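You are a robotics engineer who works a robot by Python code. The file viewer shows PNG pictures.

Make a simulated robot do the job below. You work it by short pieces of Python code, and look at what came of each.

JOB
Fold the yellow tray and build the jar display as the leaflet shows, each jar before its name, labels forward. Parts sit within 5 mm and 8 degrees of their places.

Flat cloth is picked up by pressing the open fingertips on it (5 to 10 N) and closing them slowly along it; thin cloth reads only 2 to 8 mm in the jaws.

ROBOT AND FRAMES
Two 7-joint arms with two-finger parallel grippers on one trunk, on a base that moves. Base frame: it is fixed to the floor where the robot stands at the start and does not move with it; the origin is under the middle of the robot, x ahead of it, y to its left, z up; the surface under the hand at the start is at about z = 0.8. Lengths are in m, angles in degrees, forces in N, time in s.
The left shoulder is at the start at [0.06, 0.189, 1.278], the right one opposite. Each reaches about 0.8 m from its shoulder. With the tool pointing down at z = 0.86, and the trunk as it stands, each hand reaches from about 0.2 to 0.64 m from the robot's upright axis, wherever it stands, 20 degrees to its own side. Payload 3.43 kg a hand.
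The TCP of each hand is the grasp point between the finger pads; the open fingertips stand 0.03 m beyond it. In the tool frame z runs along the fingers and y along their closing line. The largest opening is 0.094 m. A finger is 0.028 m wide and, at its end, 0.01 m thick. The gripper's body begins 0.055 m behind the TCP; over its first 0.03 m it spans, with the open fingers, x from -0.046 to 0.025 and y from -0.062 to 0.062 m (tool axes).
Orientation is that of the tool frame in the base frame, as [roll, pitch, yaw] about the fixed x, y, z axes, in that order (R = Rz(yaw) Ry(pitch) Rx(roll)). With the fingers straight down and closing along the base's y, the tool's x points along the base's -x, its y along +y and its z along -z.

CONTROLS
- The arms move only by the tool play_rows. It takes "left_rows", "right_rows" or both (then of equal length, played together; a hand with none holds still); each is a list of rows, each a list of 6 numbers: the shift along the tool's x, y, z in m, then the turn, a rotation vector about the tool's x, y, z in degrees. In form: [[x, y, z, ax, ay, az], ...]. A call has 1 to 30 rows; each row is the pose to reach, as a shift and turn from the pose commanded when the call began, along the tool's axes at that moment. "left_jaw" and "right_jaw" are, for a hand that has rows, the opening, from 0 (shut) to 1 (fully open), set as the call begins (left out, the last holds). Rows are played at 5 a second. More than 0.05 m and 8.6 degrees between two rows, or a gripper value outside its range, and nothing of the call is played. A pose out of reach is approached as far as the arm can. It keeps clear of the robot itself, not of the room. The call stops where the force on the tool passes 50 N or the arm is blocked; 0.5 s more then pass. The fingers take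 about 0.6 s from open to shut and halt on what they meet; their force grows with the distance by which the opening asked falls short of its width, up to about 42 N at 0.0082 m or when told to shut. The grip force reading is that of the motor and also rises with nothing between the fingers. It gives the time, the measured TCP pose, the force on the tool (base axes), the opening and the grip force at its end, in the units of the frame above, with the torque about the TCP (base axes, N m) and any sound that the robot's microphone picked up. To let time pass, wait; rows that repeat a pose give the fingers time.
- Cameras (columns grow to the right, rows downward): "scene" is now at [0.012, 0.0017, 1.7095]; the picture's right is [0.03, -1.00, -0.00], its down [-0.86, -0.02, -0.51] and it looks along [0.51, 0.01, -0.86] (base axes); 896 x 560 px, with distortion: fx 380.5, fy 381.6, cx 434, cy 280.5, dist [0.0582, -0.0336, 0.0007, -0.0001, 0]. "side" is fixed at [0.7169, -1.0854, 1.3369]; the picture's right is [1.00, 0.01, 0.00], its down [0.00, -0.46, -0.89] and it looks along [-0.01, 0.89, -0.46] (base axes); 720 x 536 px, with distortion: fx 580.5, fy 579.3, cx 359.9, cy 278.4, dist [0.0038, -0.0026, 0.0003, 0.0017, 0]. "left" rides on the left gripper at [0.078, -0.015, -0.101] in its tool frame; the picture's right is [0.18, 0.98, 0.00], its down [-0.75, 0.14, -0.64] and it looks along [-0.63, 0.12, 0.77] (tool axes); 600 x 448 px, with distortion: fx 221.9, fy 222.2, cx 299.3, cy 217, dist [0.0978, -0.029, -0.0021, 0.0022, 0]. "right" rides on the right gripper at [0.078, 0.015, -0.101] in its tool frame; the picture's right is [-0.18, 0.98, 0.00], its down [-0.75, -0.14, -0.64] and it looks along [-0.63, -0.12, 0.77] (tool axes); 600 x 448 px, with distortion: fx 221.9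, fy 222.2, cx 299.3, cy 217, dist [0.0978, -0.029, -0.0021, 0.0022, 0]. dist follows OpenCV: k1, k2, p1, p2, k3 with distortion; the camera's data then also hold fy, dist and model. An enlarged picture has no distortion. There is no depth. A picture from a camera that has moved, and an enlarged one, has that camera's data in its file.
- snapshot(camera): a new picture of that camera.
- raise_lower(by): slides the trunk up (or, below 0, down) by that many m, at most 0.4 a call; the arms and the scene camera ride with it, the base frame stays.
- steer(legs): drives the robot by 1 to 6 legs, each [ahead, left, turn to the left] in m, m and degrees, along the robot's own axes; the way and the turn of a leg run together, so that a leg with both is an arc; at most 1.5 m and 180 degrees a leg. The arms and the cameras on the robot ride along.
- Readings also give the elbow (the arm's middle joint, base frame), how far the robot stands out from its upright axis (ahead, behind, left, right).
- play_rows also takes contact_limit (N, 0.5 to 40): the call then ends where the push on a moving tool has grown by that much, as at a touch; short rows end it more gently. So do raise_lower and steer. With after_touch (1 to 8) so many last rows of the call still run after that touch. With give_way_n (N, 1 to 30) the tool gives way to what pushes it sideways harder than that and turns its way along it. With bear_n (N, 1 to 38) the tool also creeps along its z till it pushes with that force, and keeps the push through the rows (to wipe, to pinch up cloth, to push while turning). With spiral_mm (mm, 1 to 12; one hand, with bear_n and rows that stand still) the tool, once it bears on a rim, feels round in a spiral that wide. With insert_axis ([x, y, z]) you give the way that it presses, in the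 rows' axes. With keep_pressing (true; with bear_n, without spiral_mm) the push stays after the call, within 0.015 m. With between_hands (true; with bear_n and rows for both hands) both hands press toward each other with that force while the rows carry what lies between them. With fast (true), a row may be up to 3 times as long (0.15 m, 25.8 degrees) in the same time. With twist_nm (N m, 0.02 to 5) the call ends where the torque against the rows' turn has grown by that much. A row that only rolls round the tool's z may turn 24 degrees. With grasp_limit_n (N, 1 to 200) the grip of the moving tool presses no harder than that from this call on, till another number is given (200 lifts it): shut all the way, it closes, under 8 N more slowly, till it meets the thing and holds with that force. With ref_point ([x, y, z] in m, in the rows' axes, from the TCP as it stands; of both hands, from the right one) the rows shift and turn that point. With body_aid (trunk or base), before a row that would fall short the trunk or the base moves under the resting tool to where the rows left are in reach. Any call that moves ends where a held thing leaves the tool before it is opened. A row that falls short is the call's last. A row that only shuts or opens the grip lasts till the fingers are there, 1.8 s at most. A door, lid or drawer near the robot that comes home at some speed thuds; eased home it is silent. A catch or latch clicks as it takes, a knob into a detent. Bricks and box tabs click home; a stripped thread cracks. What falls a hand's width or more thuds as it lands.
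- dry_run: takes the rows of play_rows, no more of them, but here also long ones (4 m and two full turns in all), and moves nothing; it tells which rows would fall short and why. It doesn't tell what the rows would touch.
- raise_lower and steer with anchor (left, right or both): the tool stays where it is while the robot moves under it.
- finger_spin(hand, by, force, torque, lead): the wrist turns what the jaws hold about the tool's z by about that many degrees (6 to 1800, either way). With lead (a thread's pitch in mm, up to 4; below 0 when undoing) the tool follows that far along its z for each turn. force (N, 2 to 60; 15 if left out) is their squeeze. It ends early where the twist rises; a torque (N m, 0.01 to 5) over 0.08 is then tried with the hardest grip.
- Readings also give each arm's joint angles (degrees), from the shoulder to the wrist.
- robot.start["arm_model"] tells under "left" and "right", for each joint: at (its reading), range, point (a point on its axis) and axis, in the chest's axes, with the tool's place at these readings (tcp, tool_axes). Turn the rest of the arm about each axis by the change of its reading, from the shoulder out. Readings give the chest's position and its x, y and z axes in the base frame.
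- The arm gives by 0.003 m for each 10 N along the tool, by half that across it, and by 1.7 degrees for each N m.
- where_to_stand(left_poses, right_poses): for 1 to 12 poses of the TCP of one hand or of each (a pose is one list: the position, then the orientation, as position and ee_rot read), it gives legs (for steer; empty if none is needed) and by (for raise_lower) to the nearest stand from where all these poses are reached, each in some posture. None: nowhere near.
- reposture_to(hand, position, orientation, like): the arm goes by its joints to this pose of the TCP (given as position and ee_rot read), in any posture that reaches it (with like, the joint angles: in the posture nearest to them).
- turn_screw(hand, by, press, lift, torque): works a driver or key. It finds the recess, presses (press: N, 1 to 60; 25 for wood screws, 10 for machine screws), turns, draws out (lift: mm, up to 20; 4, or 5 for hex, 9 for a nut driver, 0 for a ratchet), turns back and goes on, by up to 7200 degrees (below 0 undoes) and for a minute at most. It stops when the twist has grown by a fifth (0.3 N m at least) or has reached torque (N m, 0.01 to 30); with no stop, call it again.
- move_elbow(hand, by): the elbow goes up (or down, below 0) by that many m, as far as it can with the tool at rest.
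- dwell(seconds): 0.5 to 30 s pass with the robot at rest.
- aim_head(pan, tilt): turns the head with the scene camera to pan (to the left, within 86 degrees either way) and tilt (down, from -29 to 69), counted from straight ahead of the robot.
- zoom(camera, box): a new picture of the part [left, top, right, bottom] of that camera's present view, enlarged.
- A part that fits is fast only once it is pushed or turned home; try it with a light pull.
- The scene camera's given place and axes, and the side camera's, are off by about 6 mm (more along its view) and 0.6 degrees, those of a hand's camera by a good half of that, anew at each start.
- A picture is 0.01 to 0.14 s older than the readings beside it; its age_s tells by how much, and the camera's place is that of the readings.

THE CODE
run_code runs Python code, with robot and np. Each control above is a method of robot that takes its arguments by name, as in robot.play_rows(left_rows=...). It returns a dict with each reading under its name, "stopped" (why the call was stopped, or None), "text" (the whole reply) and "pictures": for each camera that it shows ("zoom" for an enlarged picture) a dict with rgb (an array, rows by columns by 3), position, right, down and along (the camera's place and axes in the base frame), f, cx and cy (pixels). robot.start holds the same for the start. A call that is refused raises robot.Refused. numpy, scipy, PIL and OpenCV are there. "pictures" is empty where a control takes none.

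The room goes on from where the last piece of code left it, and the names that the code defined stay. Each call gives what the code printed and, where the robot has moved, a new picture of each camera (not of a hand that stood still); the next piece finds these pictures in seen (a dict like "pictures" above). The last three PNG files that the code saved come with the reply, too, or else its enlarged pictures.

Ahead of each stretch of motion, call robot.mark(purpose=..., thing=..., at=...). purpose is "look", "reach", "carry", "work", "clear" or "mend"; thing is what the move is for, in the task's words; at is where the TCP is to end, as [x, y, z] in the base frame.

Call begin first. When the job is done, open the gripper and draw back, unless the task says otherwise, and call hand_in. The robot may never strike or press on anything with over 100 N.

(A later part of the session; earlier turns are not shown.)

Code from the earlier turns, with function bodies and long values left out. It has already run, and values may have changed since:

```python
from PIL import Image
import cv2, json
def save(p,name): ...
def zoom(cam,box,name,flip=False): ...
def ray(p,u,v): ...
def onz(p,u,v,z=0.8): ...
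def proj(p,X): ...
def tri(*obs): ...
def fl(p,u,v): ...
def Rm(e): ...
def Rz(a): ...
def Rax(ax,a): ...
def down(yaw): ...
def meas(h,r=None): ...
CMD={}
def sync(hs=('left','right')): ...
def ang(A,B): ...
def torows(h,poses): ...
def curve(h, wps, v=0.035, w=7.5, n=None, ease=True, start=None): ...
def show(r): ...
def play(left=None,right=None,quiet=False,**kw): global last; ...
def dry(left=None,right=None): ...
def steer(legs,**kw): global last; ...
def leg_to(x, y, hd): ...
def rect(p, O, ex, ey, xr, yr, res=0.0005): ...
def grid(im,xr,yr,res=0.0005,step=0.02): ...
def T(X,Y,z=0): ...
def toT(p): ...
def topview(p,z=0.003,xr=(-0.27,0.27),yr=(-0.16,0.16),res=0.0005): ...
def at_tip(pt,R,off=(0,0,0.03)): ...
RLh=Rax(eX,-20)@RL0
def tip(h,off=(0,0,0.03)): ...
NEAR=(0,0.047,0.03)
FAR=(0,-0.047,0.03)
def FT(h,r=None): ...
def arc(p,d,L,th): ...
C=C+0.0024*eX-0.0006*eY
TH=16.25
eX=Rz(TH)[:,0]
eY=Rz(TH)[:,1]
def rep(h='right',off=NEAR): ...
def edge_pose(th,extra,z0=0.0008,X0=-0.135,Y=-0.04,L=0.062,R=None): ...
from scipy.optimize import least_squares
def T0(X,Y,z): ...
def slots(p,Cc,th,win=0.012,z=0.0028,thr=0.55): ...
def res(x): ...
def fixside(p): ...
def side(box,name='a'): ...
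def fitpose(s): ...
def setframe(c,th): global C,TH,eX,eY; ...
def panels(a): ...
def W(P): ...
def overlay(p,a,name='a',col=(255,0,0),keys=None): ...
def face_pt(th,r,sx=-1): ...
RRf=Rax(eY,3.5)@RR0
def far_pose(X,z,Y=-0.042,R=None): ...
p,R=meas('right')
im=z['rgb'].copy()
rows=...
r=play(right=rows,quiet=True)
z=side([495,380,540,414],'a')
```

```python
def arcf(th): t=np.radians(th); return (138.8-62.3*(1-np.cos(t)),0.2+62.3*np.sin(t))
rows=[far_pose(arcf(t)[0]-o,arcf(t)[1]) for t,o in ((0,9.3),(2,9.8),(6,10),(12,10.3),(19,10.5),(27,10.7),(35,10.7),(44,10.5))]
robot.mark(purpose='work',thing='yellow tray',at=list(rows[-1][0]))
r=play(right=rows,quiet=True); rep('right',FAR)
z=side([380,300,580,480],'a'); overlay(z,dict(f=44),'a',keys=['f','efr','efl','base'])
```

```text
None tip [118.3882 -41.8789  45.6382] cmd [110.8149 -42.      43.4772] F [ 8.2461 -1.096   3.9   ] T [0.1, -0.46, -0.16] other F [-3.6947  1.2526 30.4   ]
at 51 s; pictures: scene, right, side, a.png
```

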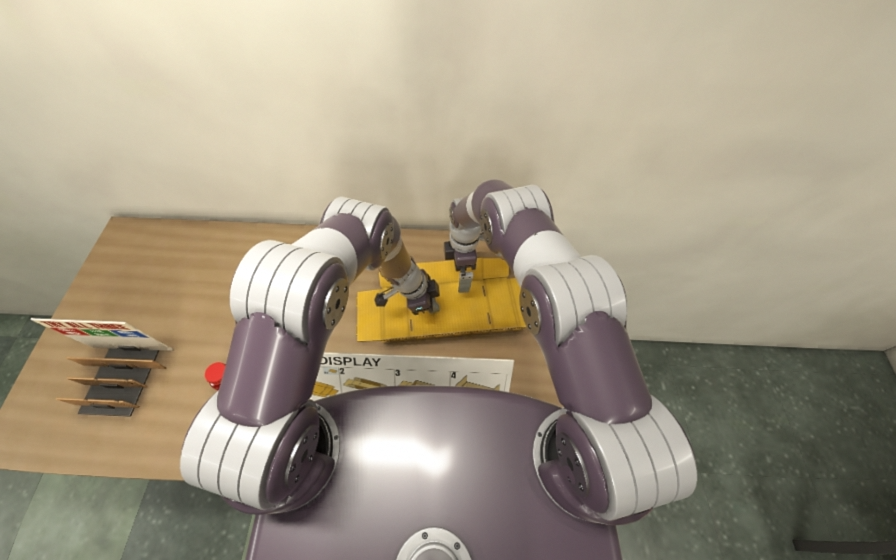

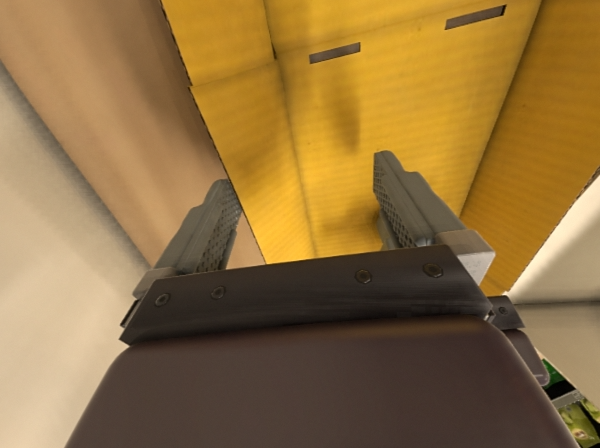

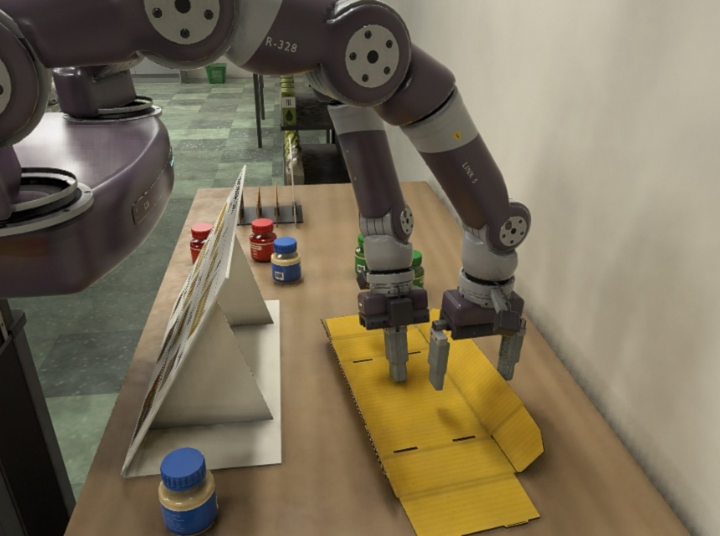

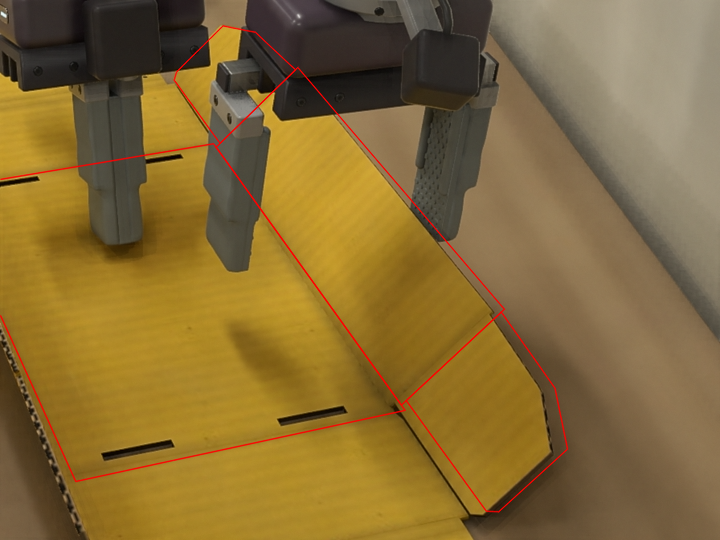

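```python
z=side([300,320,540,500],None); s=slots(z,C,TH); x,e=fitpose(s); print(x,e); setframe(x[:2],x[2]); rep('right',FAR)
RR0=down(TH+90); RRf=Rax(eY,3.5)@RR0
pts=[(113.4-6.5,49.5),(104.2-6,54.5),(94-5,55.5),(83.4-4,52.5)]+[(face_pt(t,50,1)[0]-3.5,face_pt(t,50,1)[1]-1) for t in (100,113,124,131)]
rows=[far_pose(a,b) for a,b in pts]; rows+=[rows[-1]]*2
robot.mark(purpose='work',thing='yellow tray',at=list(rows[-1][0]))
r=play(right=rows,quiet=True); rep('right',FAR)
z=side([330,300,560,520],'a'); overlay(z,dict(f=131),'a',keys=['f','efr','efl','base'])
```

```text
[ 0.7801 -0.4114 16.159 ] [ 0.1 -0.1 -0.   0.1 -0.1 -0.1]
None tip [122.5165 -40.0021  45.6382] cmd [114.9469 -40.2686  43.4772] F [ 8.2657 -0.9374  3.9   ] T [0.1, -0.46, -0.16] other F [-3.7181  1.1814 30.4   ]
None tip [ 45.7016 -41.4223  40.0022] cmd [ 41.2536 -42.      39.054 ] F [ 3.0912 -0.2189  1.95  ] T [0.03, -0.14, 0.01] other F [-2.6776  1.3589 28.69  ]
at 53 s; pictures: scene, right, side, a.png
```

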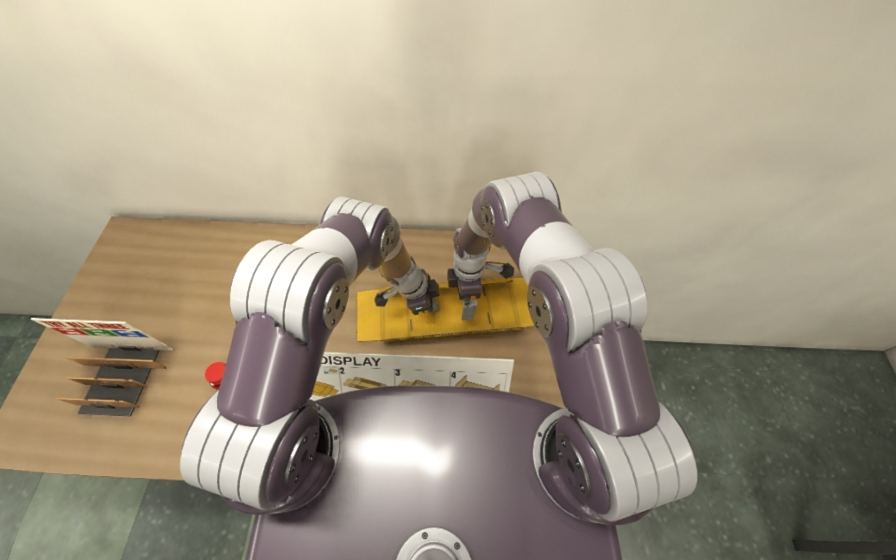

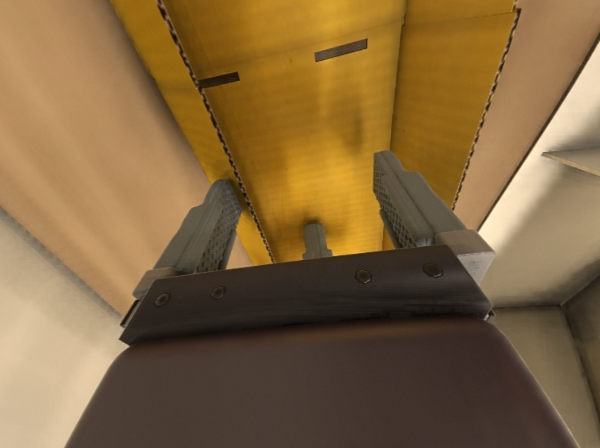

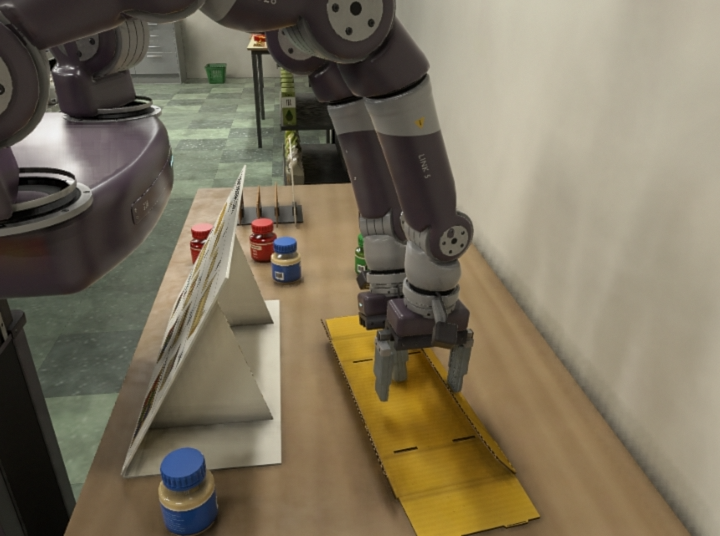

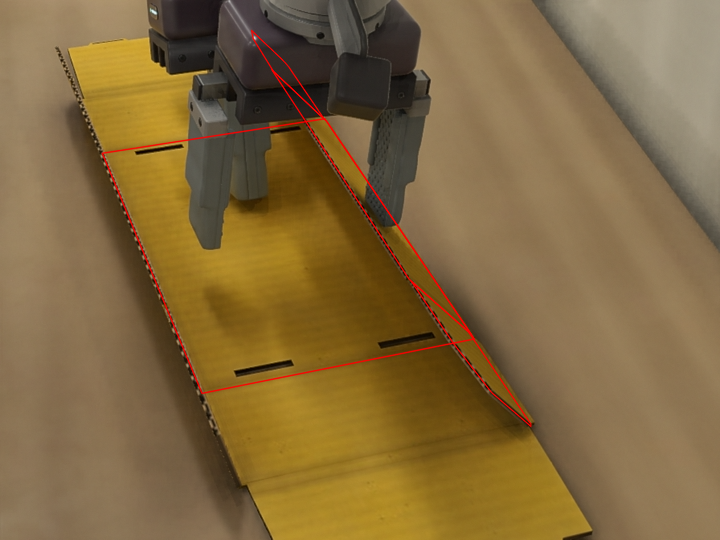

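```python
for i in range(2):
    last=robot.dwell(seconds=2); rep('right',FAR)
```

```text
None tip [ 45.5777 -41.4682  39.9022] cmd [ 41.2536 -42.      39.054 ] F [3.1595 0.0528 1.76  ] T [0.06, -0.18, 0.0] other F [-2.17    1.5658 29.14  ]
None tip [ 45.4816 -41.4404  39.8022] cmd [ 41.2536 -42.      39.054 ] F [ 2.956  -0.0028  1.81  ] T [0.01, -0.16, 0.06] other F [-2.5881  1.4162 29.29  ]
at 57 s; pictures: scene, side
```

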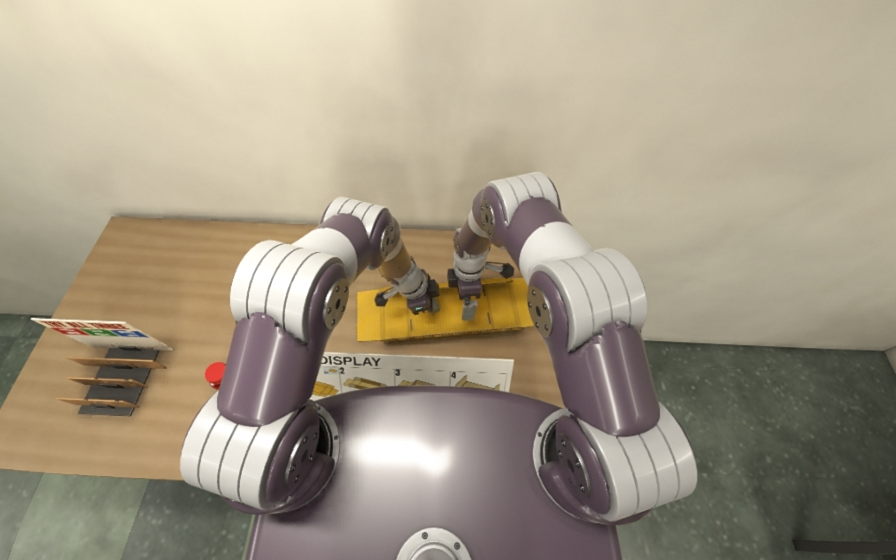

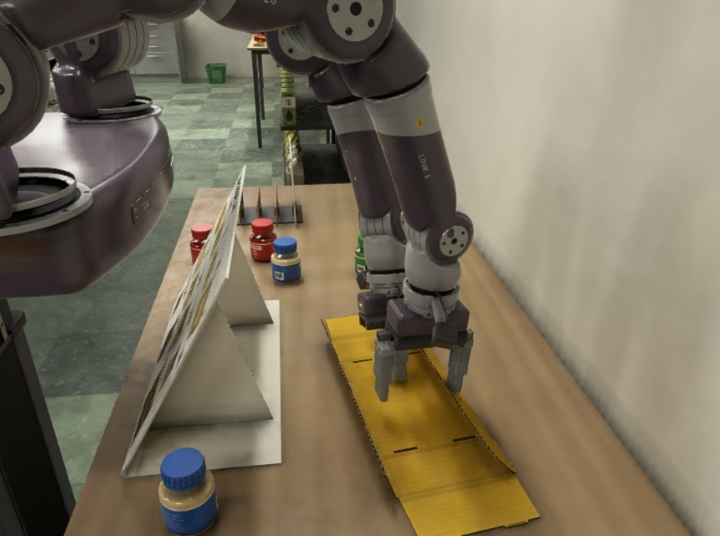

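```python
def P_(X,Y,z,R,off): return at_tip(T(X/1000,Y/1000,z/1000),R,off)
RRv=RR0
wps=[P_(65,-48,47,RRf,FAR),P_(92,-70,50,RRf,FAR),P_(106,-115,44,RRv,FAR),P_(105,-155,36,RRv,FAR),P_(90,-163,34,RRv,FAR),P_(70,-161,34,RRv,FAR),P_(53,-152,34,RRv,FAR),P_(40,-136,34,RRv,FAR),P_(34,-117,34,RRv,FAR),P_(35,-100,34,RRv,FAR)]
Rp=curve('right',wps,v=0.022)
robot.mark(purpose='work',thing='yellow tray',at=list(Rp[-1][0]))
r=play(right=Rp,quiet=True); rep('right',FAR)
z=side([330,300,560,520],'a'); overlay(z,dict(f=72,efr=115,n=69),'a',keys=['f','efr','efl','base'])
```

```text
None tip [  37.1004 -100.1606   33.2642] cmd [  35. -100.   34.] F [-0.5943 -0.9731  0.8   ] T [0.0, -0.08, -0.04] other F [-1.3644  2.4776 28.4   ]
at 60 s; pictures: scene, right, side, a.png
```

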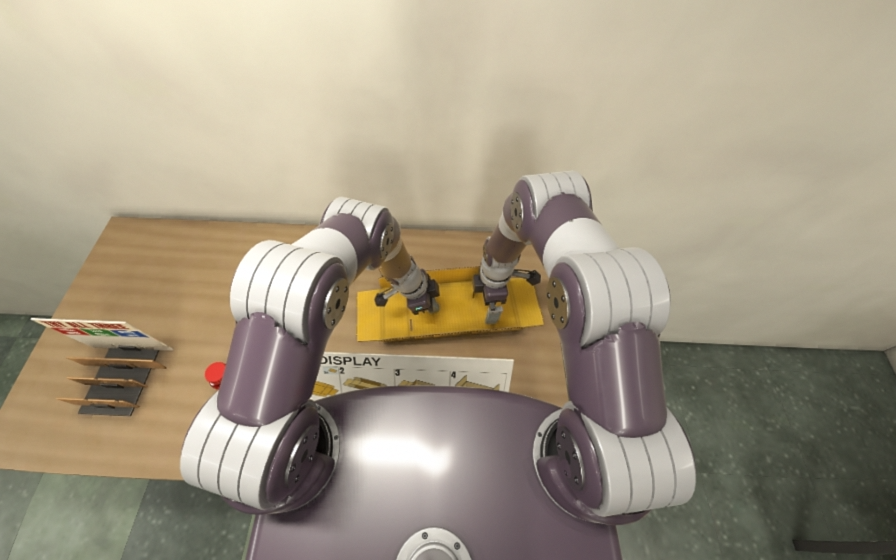

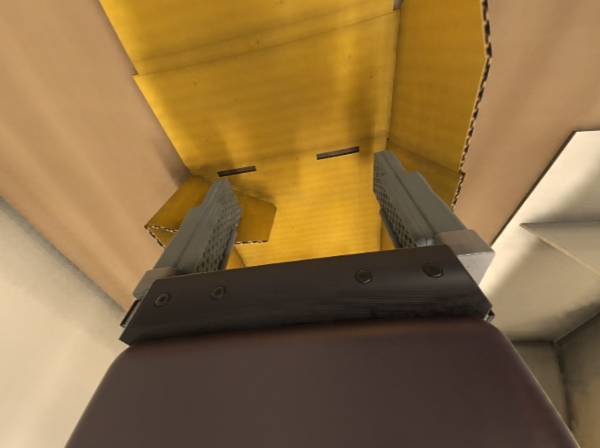

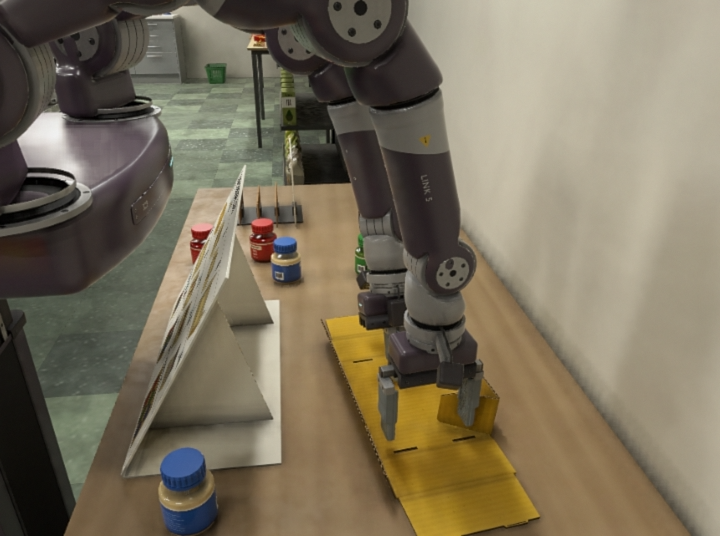

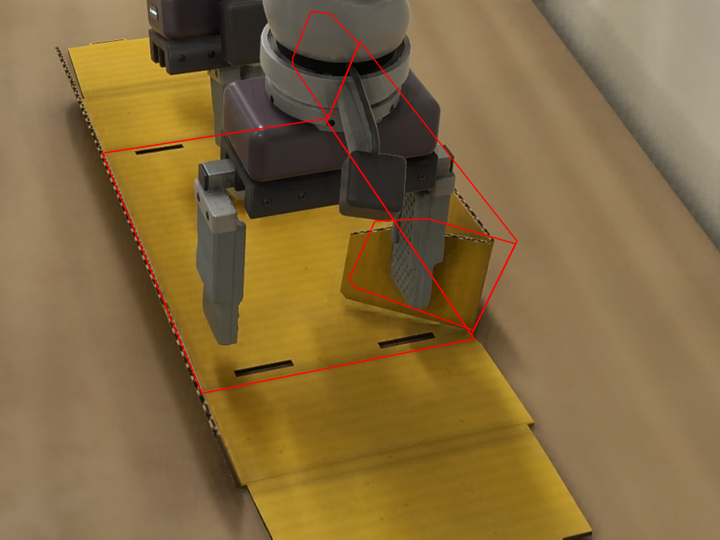

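```python
wps=[P_(-58,-130,34,RRv,NEAR),P_(-60,-170,34,RRv,NEAR),P_(-68,-198,34,RRv,NEAR),P_(-92,-203,34,RRv,NEAR),P_(-111,-195,34,RRv,NEAR),P_(-110,-170,34,RRv,NEAR)]
Rp=curve('right',wps,v=0.025)
robot.mark(purpose='reach',thing='yellow tray',at=list(Rp[-1][0]))
r=play(right=Rp,quiet=True); rep('right',NEAR)
z=side([330,300,560,520],'a'); overlay(z,dict(f=69,efr=69,n=69),'a',keys=['f','efr','efl','base'])
```

```text
None tip [-107.3843 -171.9907   33.718 ] cmd [-110. -170.   34.] F [0.3313 0.4246 0.2   ] T [-0.01, 0.0, -0.01] other F [-0.7395  4.2747 32.    ]
at 62 s; pictures: scene, right, side, a.png
```

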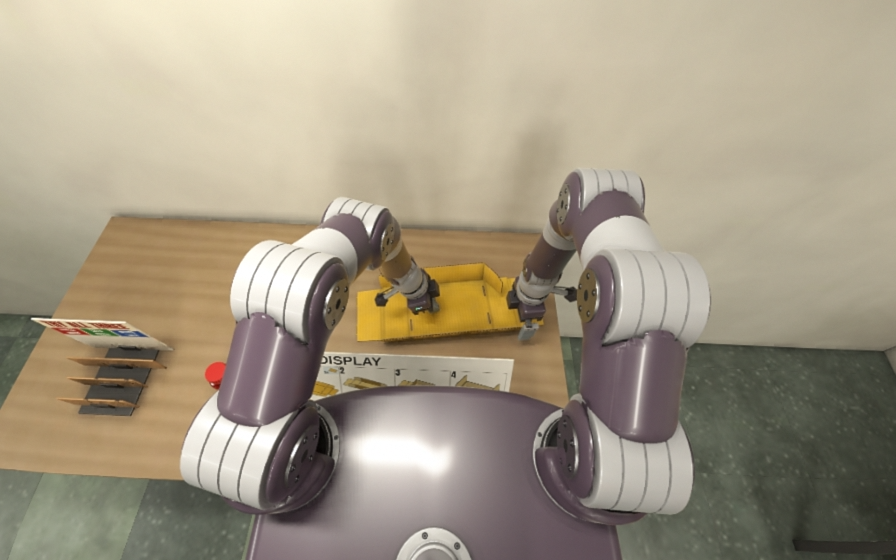

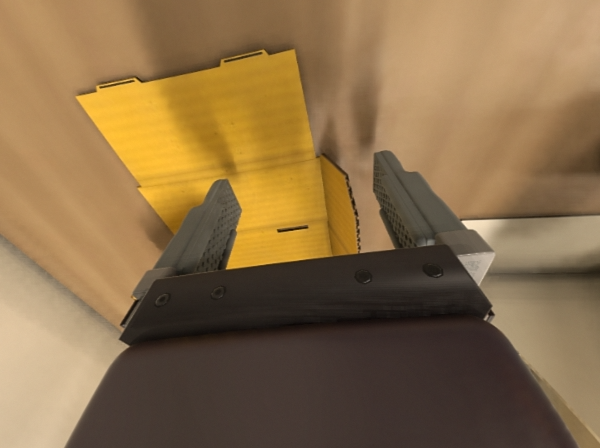

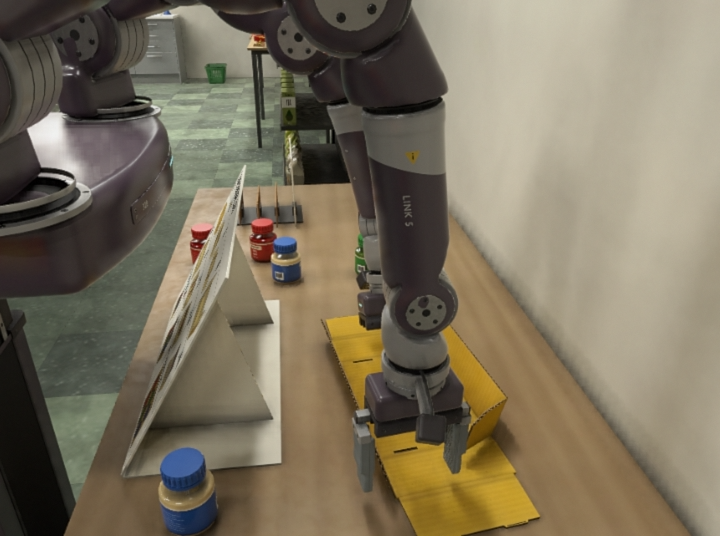

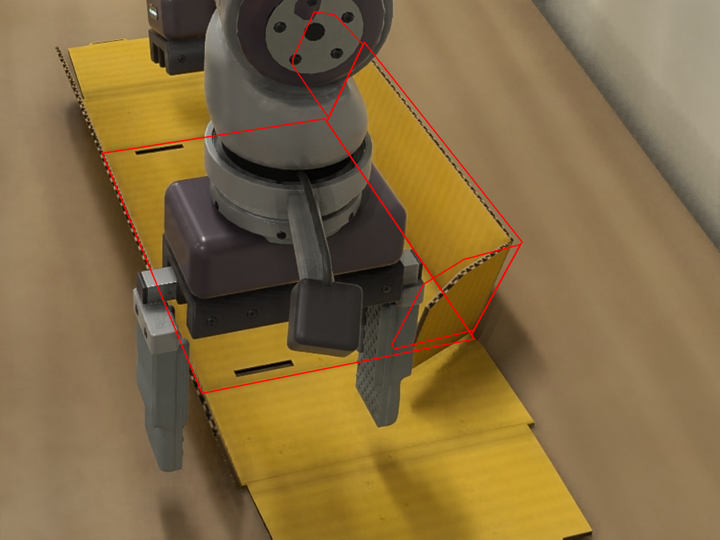

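```python
def fitang(p,pts,free,fixed={}):
    def rs(x):
        P=panels({**fixed,**dict(zip(free,x))}); return np.concatenate([proj(p,W(P[k][i]))[0]-np.array(uv) for k,i,uv in pts])
    so=least_squares(rs,list(free.values())); return dict(zip(free,np.round(so.x,1))),np.round(so.fun)
a_,e=fitang(z,[('f',3,(512,241)),('efr',4,(450,283)),('efr',3,(425,312)),('efr',2,(416,360))],dict(f=70,efr=60)); print(a_,e)
z2=side([430,360,530,460],'a'); overlay(z2,a_,'a',keys=['f','efr'])
```

```text
{'f': np.float64(76.0), 'efr': np.float64(59.2)} [ -3.  -1.  10.  -7.   2.  -1. -13.  11.]
at 62 s; pictures: a.png
```

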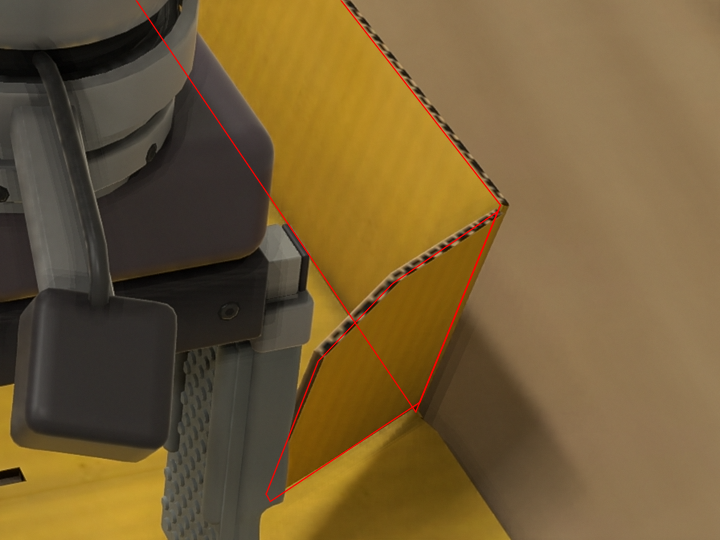

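```python
wps=[P_(-90,-166,34,RRv,NEAR),P_(-66,-166,34,RRv,NEAR),P_(-50,-160,34,RRv,NEAR),P_(-47.5,-140,34,RRv,NEAR),P_(-47.5,-105,34,RRv,NEAR),P_(-48,-77,34,RRv,NEAR)]
Rp=curve('right',wps,v=0.02)
robot.mark(purpose='work',thing='yellow tray',at=list(Rp[-1][0]))
r=play(right=Rp,quiet=True); rep('right',NEAR)
last=robot.dwell(seconds=4); rep()
z=side([330,300,560,520],'a'); overlay(z,dict(f=80,efr=145,n=75,enr=145),'a',keys=['f','efr','enr','n','base'])
```

```text
None tip [-47.9505 -78.3095  32.7821] cmd [-48. -77.  34.] F [-0.3618 -1.2486  1.3   ] T [-0.05, 0.01, 0.05] other F [-1.1794  4.1939 27.3   ]
None tip [-47.8544 -78.2851  32.8821] cmd [-48. -77.  34.] F [-0.2094 -1.2616  0.86  ] T [-0.03, 0.02, -0.01] other F [-1.057   3.5025 28.82  ]
at 68 s; pictures: scene, right, side, a.png
```

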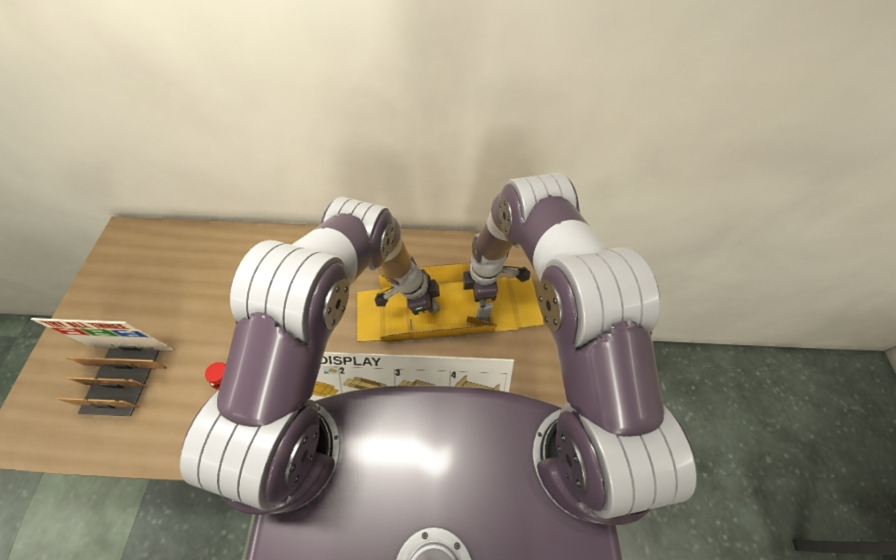

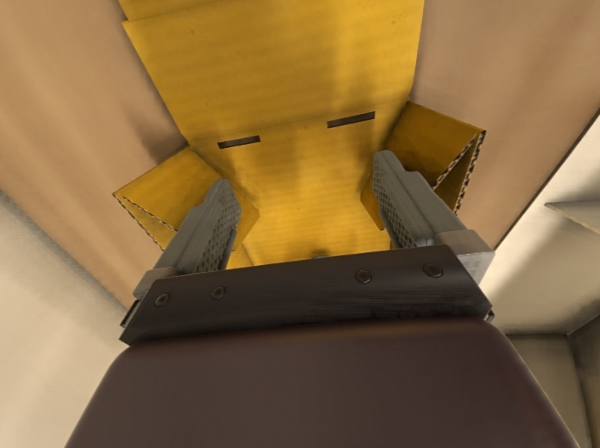

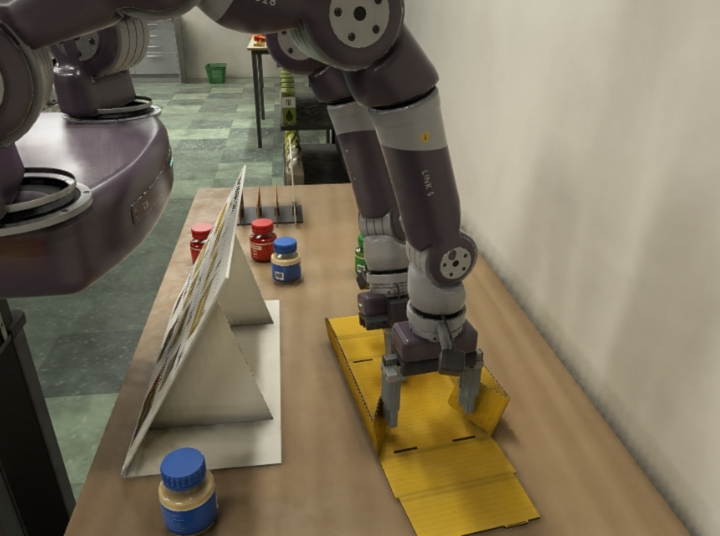

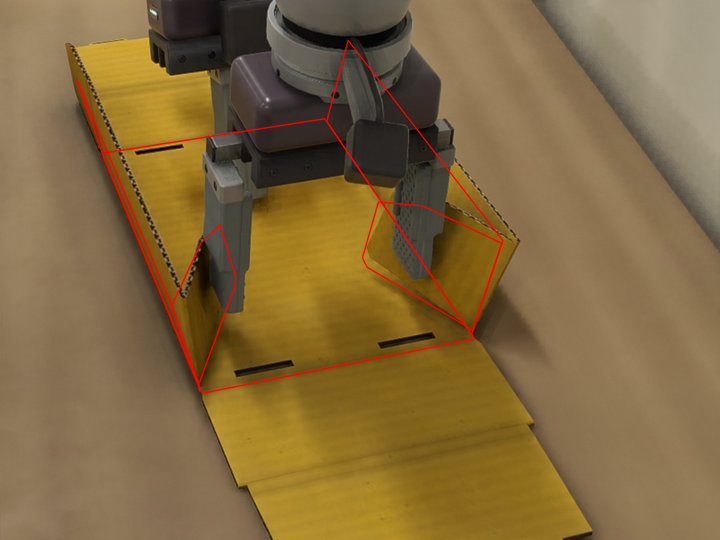

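```python
TIP=(0,0,0.03); PY=(0,0.047,0.03); MY=(0,-0.047,0.03)
RL0=down(TH-90); RR0=down(TH+90); RRh=Rax(eX,15)@RR0
print(RRh[:,2]@eY)
robot.mark(purpose='clear',thing='yellow tray',at=list(P_(0,-120,84,RR0,TIP)[0]))
Rp=curve('right',[P_(-1,-105,42,RR0,TIP),P_(-1,-135,58,RR0,TIP),P_(0,-132,80,RR0,TIP)],v=0.022,ease=False)
r=play(right=Rp,quiet=True); rep('right',TIP)
z=side([330,300,560,520],'a'); overlay(z,dict(f=73,efr=70,n=72,enr=70),'a',keys=['f','efr','enr','n','base'])
```

```text
0.2588190451025207
None tip [   0.7956 -130.9786   81.9002] cmd [   0. -132.   80.] F [-1.3752 -0.4344  0.9   ] T [0.02, 0.0, 0.02] other F [-1.3213  2.9857 29.4   ]
at 70 s; pictures: scene, right, side, a.png
```

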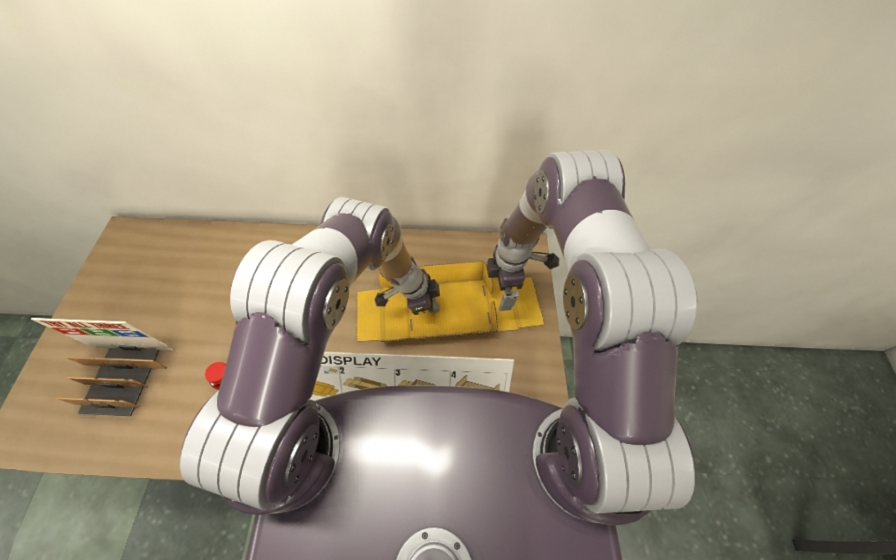

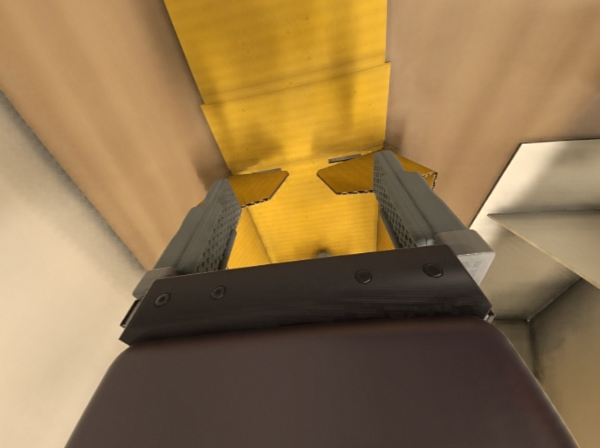

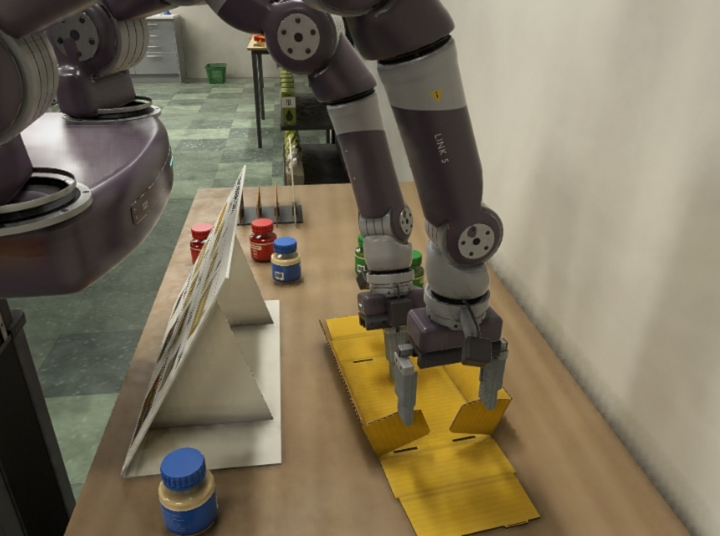

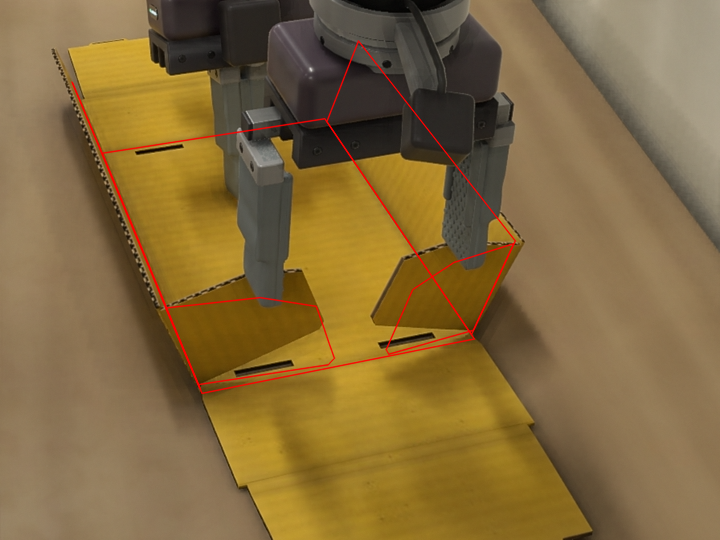

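```python
a_,e=fitang(z,[('f',3,(521,240)),('efr',3,(404,258)),('efr',2,(372,317)),('n',3,(159,312)),('enr',3,(301,270)),('enr',2,(323,322))],dict(f=70,efr=85,n=68,enr=90)); print(a_,e)
overlay(z,a_,'a',keys=['f','efr','enr','n'])
```

```text
{'f': np.float64(68.0), 'efr': np.float64(83.5), 'n': np.float64(68.5), 'enr': np.float64(87.2)} [ 2.  2. -1.  0. -0.  0. -2. -4.  0.  1.  0. -1.]
at 70 s; pictures: a.png
```

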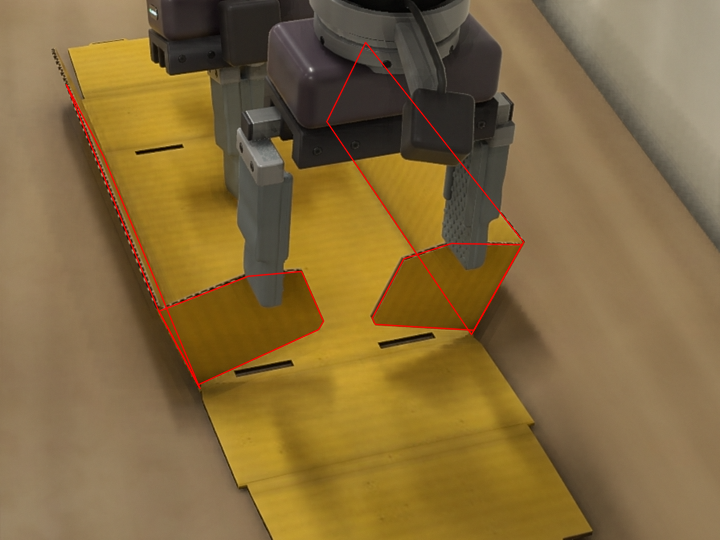

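```python
sync(['left'])
Lp=curve('left',[P_(2,42,35,RLh,TIP),P_(20,85,82,Rax(eX,-8)@RL0,TIP),P_(55,145,80,RL0,TIP),P_(63,166,60,RL0,TIP),P_(63,166,34,RL0,TIP)],n=11)
Rp=curve('right',[P_(8,-75,84,Rax(eX,8)@RR0,TIP),P_(15,-44,50,RRh,TIP),P_(15,-40,9.5,RRh,TIP)],n=11)
dry(Lp,Rp)
robot.mark(purpose='reach',thing='yellow tray',at=list(Lp[-1][0]))
r=play(Lp,Rp,left_jaw=1.0,right_jaw=0.0,quiet=True); rep('right',TIP); rep('left',PY)
def pin(h,n=30,rows=5):
    p,R=CMD[h]
    robot.mark(purpose='work',thing='yellow tray',at=list(p-[0,0,0.004]))
    r=play(**{h:[(p-[0,0,0.003],R)]*rows},bear_n=n,keep_pressing=True,insert_axis=list(map(float,R.T@np.array([0,0,-1.]))),quiet=True); rep(h,TIP)
pin('right')
z=side([300,280,560,520],'a'); s=slots(z,C,TH); print(s.keys(),fitpose(s) if len(s)>1 else '')
```

```text
every row is in reach
None tip [ 16.9589 -39.5322   7.8087] cmd [ 15.  -40.    9.5] F [-0.2576  0.9075  0.7   ] T [-0.01, -0.03, 0.0] other F [-0.9228 -0.6696  0.    ]
None tip [108.3389 166.1834  24.0545] cmd [110. 166.  34.] F [-0.9228 -0.6696  0.    ] T [-0.04, -0.01, 0.02] other F [-0.2576  0.9075  0.7   ]
None tip [ 17.0862 -39.1707   5.5359] cmd [ 17.0862 -39.1707   5.5359] F [-4.5514  0.5692 29.02  ] T [-0.2, 0.13, -0.02] other F [ 0.0766 -0.0951 -0.02  ]
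dict_keys([(-1, -1), (-1, 1), (1, -1)]) (array([ 0.7789, -0.4116, 16.3198]), array([ 0.4,  0. ,  0. ,  0. , -0.5, -0. ]))
at 74 s; pictures: scene, right, left, side, a.png
```

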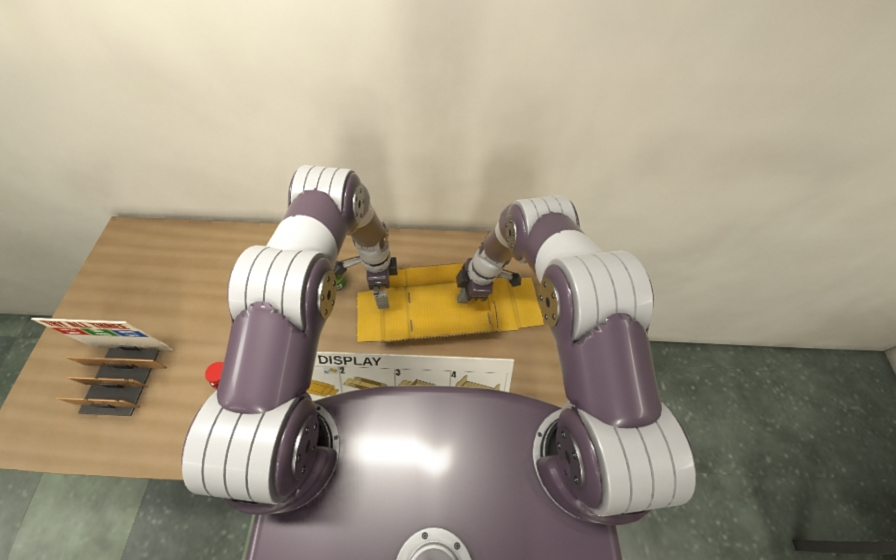

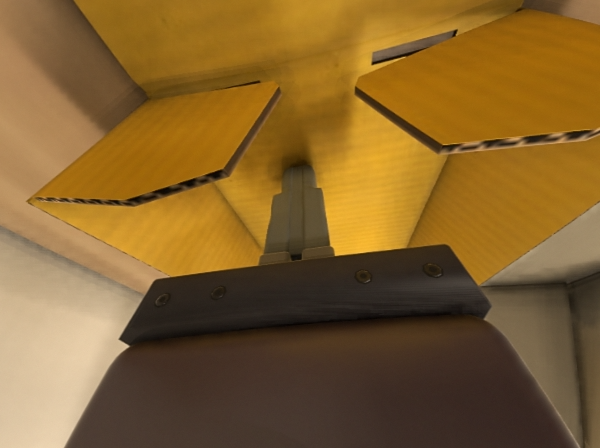

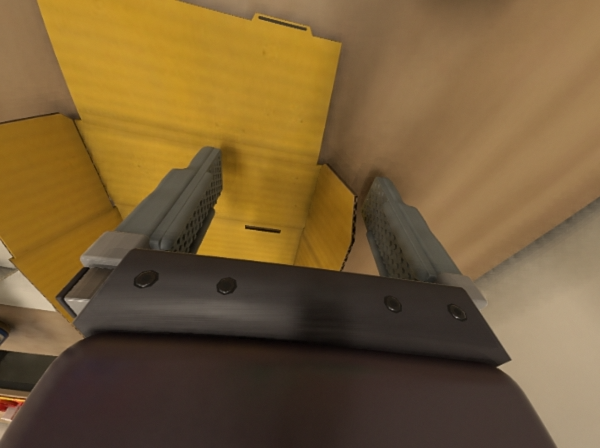

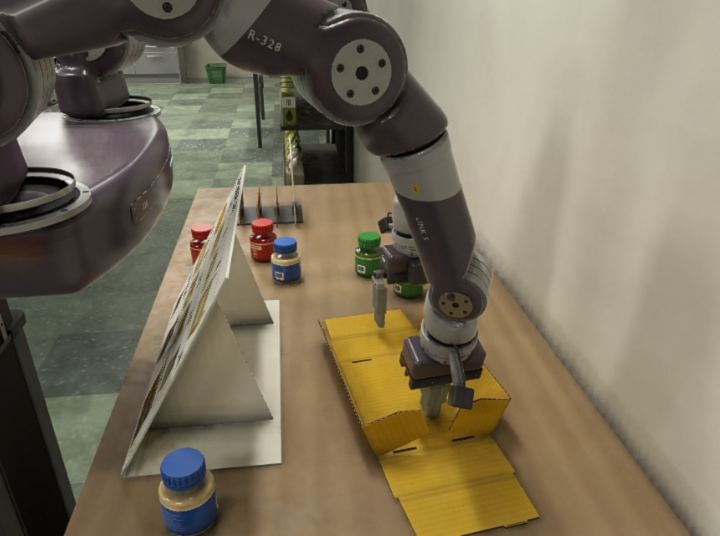

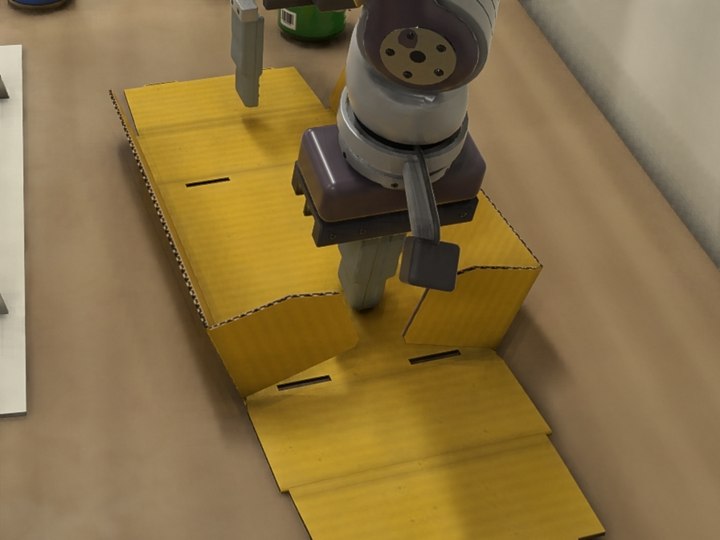

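```python
x,e=fitpose(s); setframe(x[:2],x[2]); RL0=down(TH-90); RR0=down(TH+90)
sync(['left'])
wps=[P_(90,163,33,RL0,PY),P_(70,161,34,RL0,PY),P_(53,152,34,RL0,PY),P_(40,136,34,RL0,PY),P_(35,117,34,RL0,PY),P_(36,100,34,RL0,PY)]
A=curve('left',wps,v=0.022)
wps=[P_(-57,130,34,RL0,MY),P_(-59,170,34,RL0,MY),P_(-67,198,34,RL0,MY),P_(-92,203,34,RL0,MY),P_(-110,195,34,RL0,MY),P_(-109,170,34,RL0,MY)]
B=curve('left',wps,v=0.025,start=A[-1])
wps=[P_(-90,166,34,RL0,MY),P_(-66,166,34,RL0,MY),P_(-48,160,34,RL0,MY),P_(-45.5,140,34,RL0,MY),P_(-45.5,105,34,RL0,MY),P_(-45.5,78,34,RL0,MY)]
D=curve('left',wps,v=0.02,start=B[-1])
print(len(A),len(B),len(D)); dry(A+B)
robot.mark(purpose='work',thing='yellow tray',at=list(D[-1][0]))
r=play(A+B,quiet=True); rep('left',MY)
if r['stopped'] is None:
    r=play(D,quiet=True); rep('left',MY)
    last=robot.dwell(seconds=3)
z=side([300,280,460,400],'a')
```

```text
7 9 9
every row is in reach
None tip [-105.7463  168.2417   32.9182] cmd [-109.  170.   34.] F [-0.1076  0.3441 -0.5   ] T [0.01, -0.02, 0.0] other F [-4.939   0.9251 28.9   ]
None tip [-43.5291  78.1267  31.5832] cmd [-45.5  78.   34. ] F [-0.6225  1.4326 -0.3   ] T [0.05, 0.02, -0.02] other F [-3.7148  1.1919 28.2   ]
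at 84 s; pictures: scene, left, side, a.png
```

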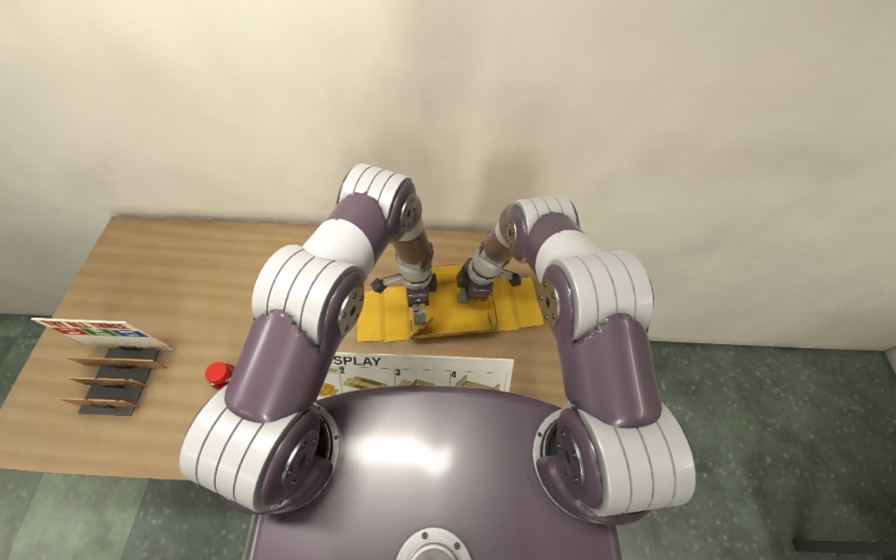

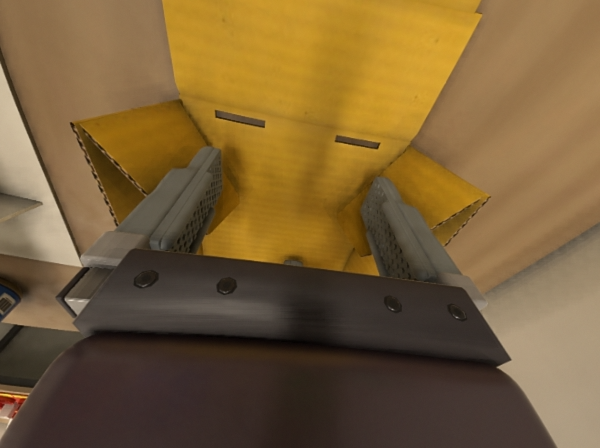

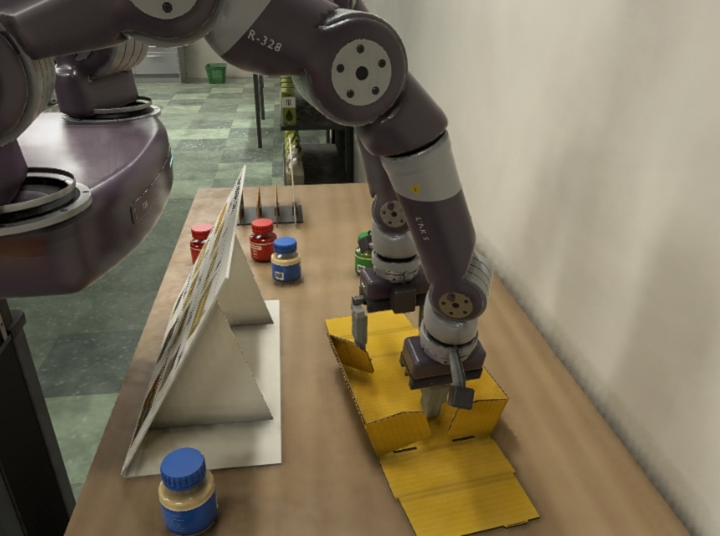

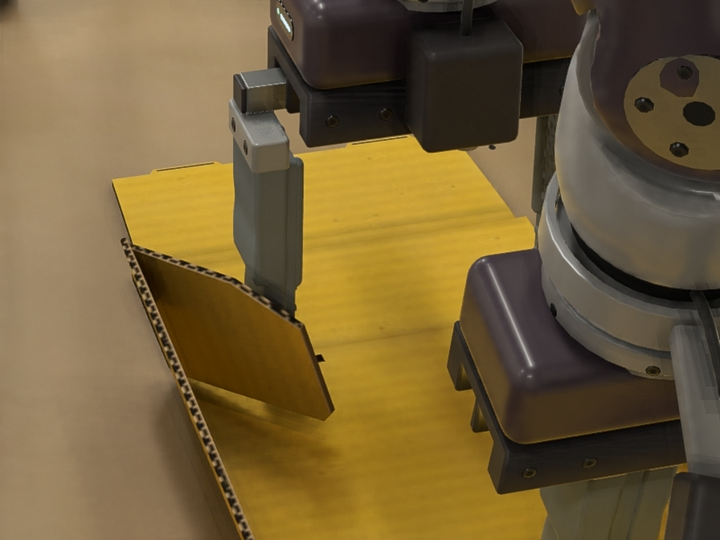

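```python
RE=down(TH); RLe=Rax(eX,-3.5)@RE
wps=[P_(1,105,42,RL0,TIP),P_(1,135,58,RL0,TIP),P_(0,160,66,down(TH-78),TIP),P_(0,190,60,down(TH-40),TIP),P_(0,246,28,RLe,PY),P_(0,245,2.5,RLe,PY)]
Lp=curve('left',wps,v=0.025,w=8.0); print(len(Lp)); dry(Lp)
robot.mark(purpose='reach',thing='yellow tray',at=list(Lp[-1][0]))
r=play(Lp,quiet=True); rep('left',PY); print(r['left_ee_rot'])
z=side([300,270,460,390],'a'); overlay(z,dict(n=68,f=68,enl=85,efl=85),'a',keys=['n','enl','efl','l3','l1'])
zl=zoom('left',[100,20,480,260],'b')
```

```text
17
every row is in reach
None tip [  2.5738 244.2487   1.7232] cmd [  0.  245.    2.5] F [ 0.6225 -1.4326  0.5   ] T [0.02, -0.01, -0.02] other F [-4.7354  0.5529 28.7   ]
[-176.8, 0.1, -163.7]
at 88 s; pictures: scene, left, side, a.png, b.png
```

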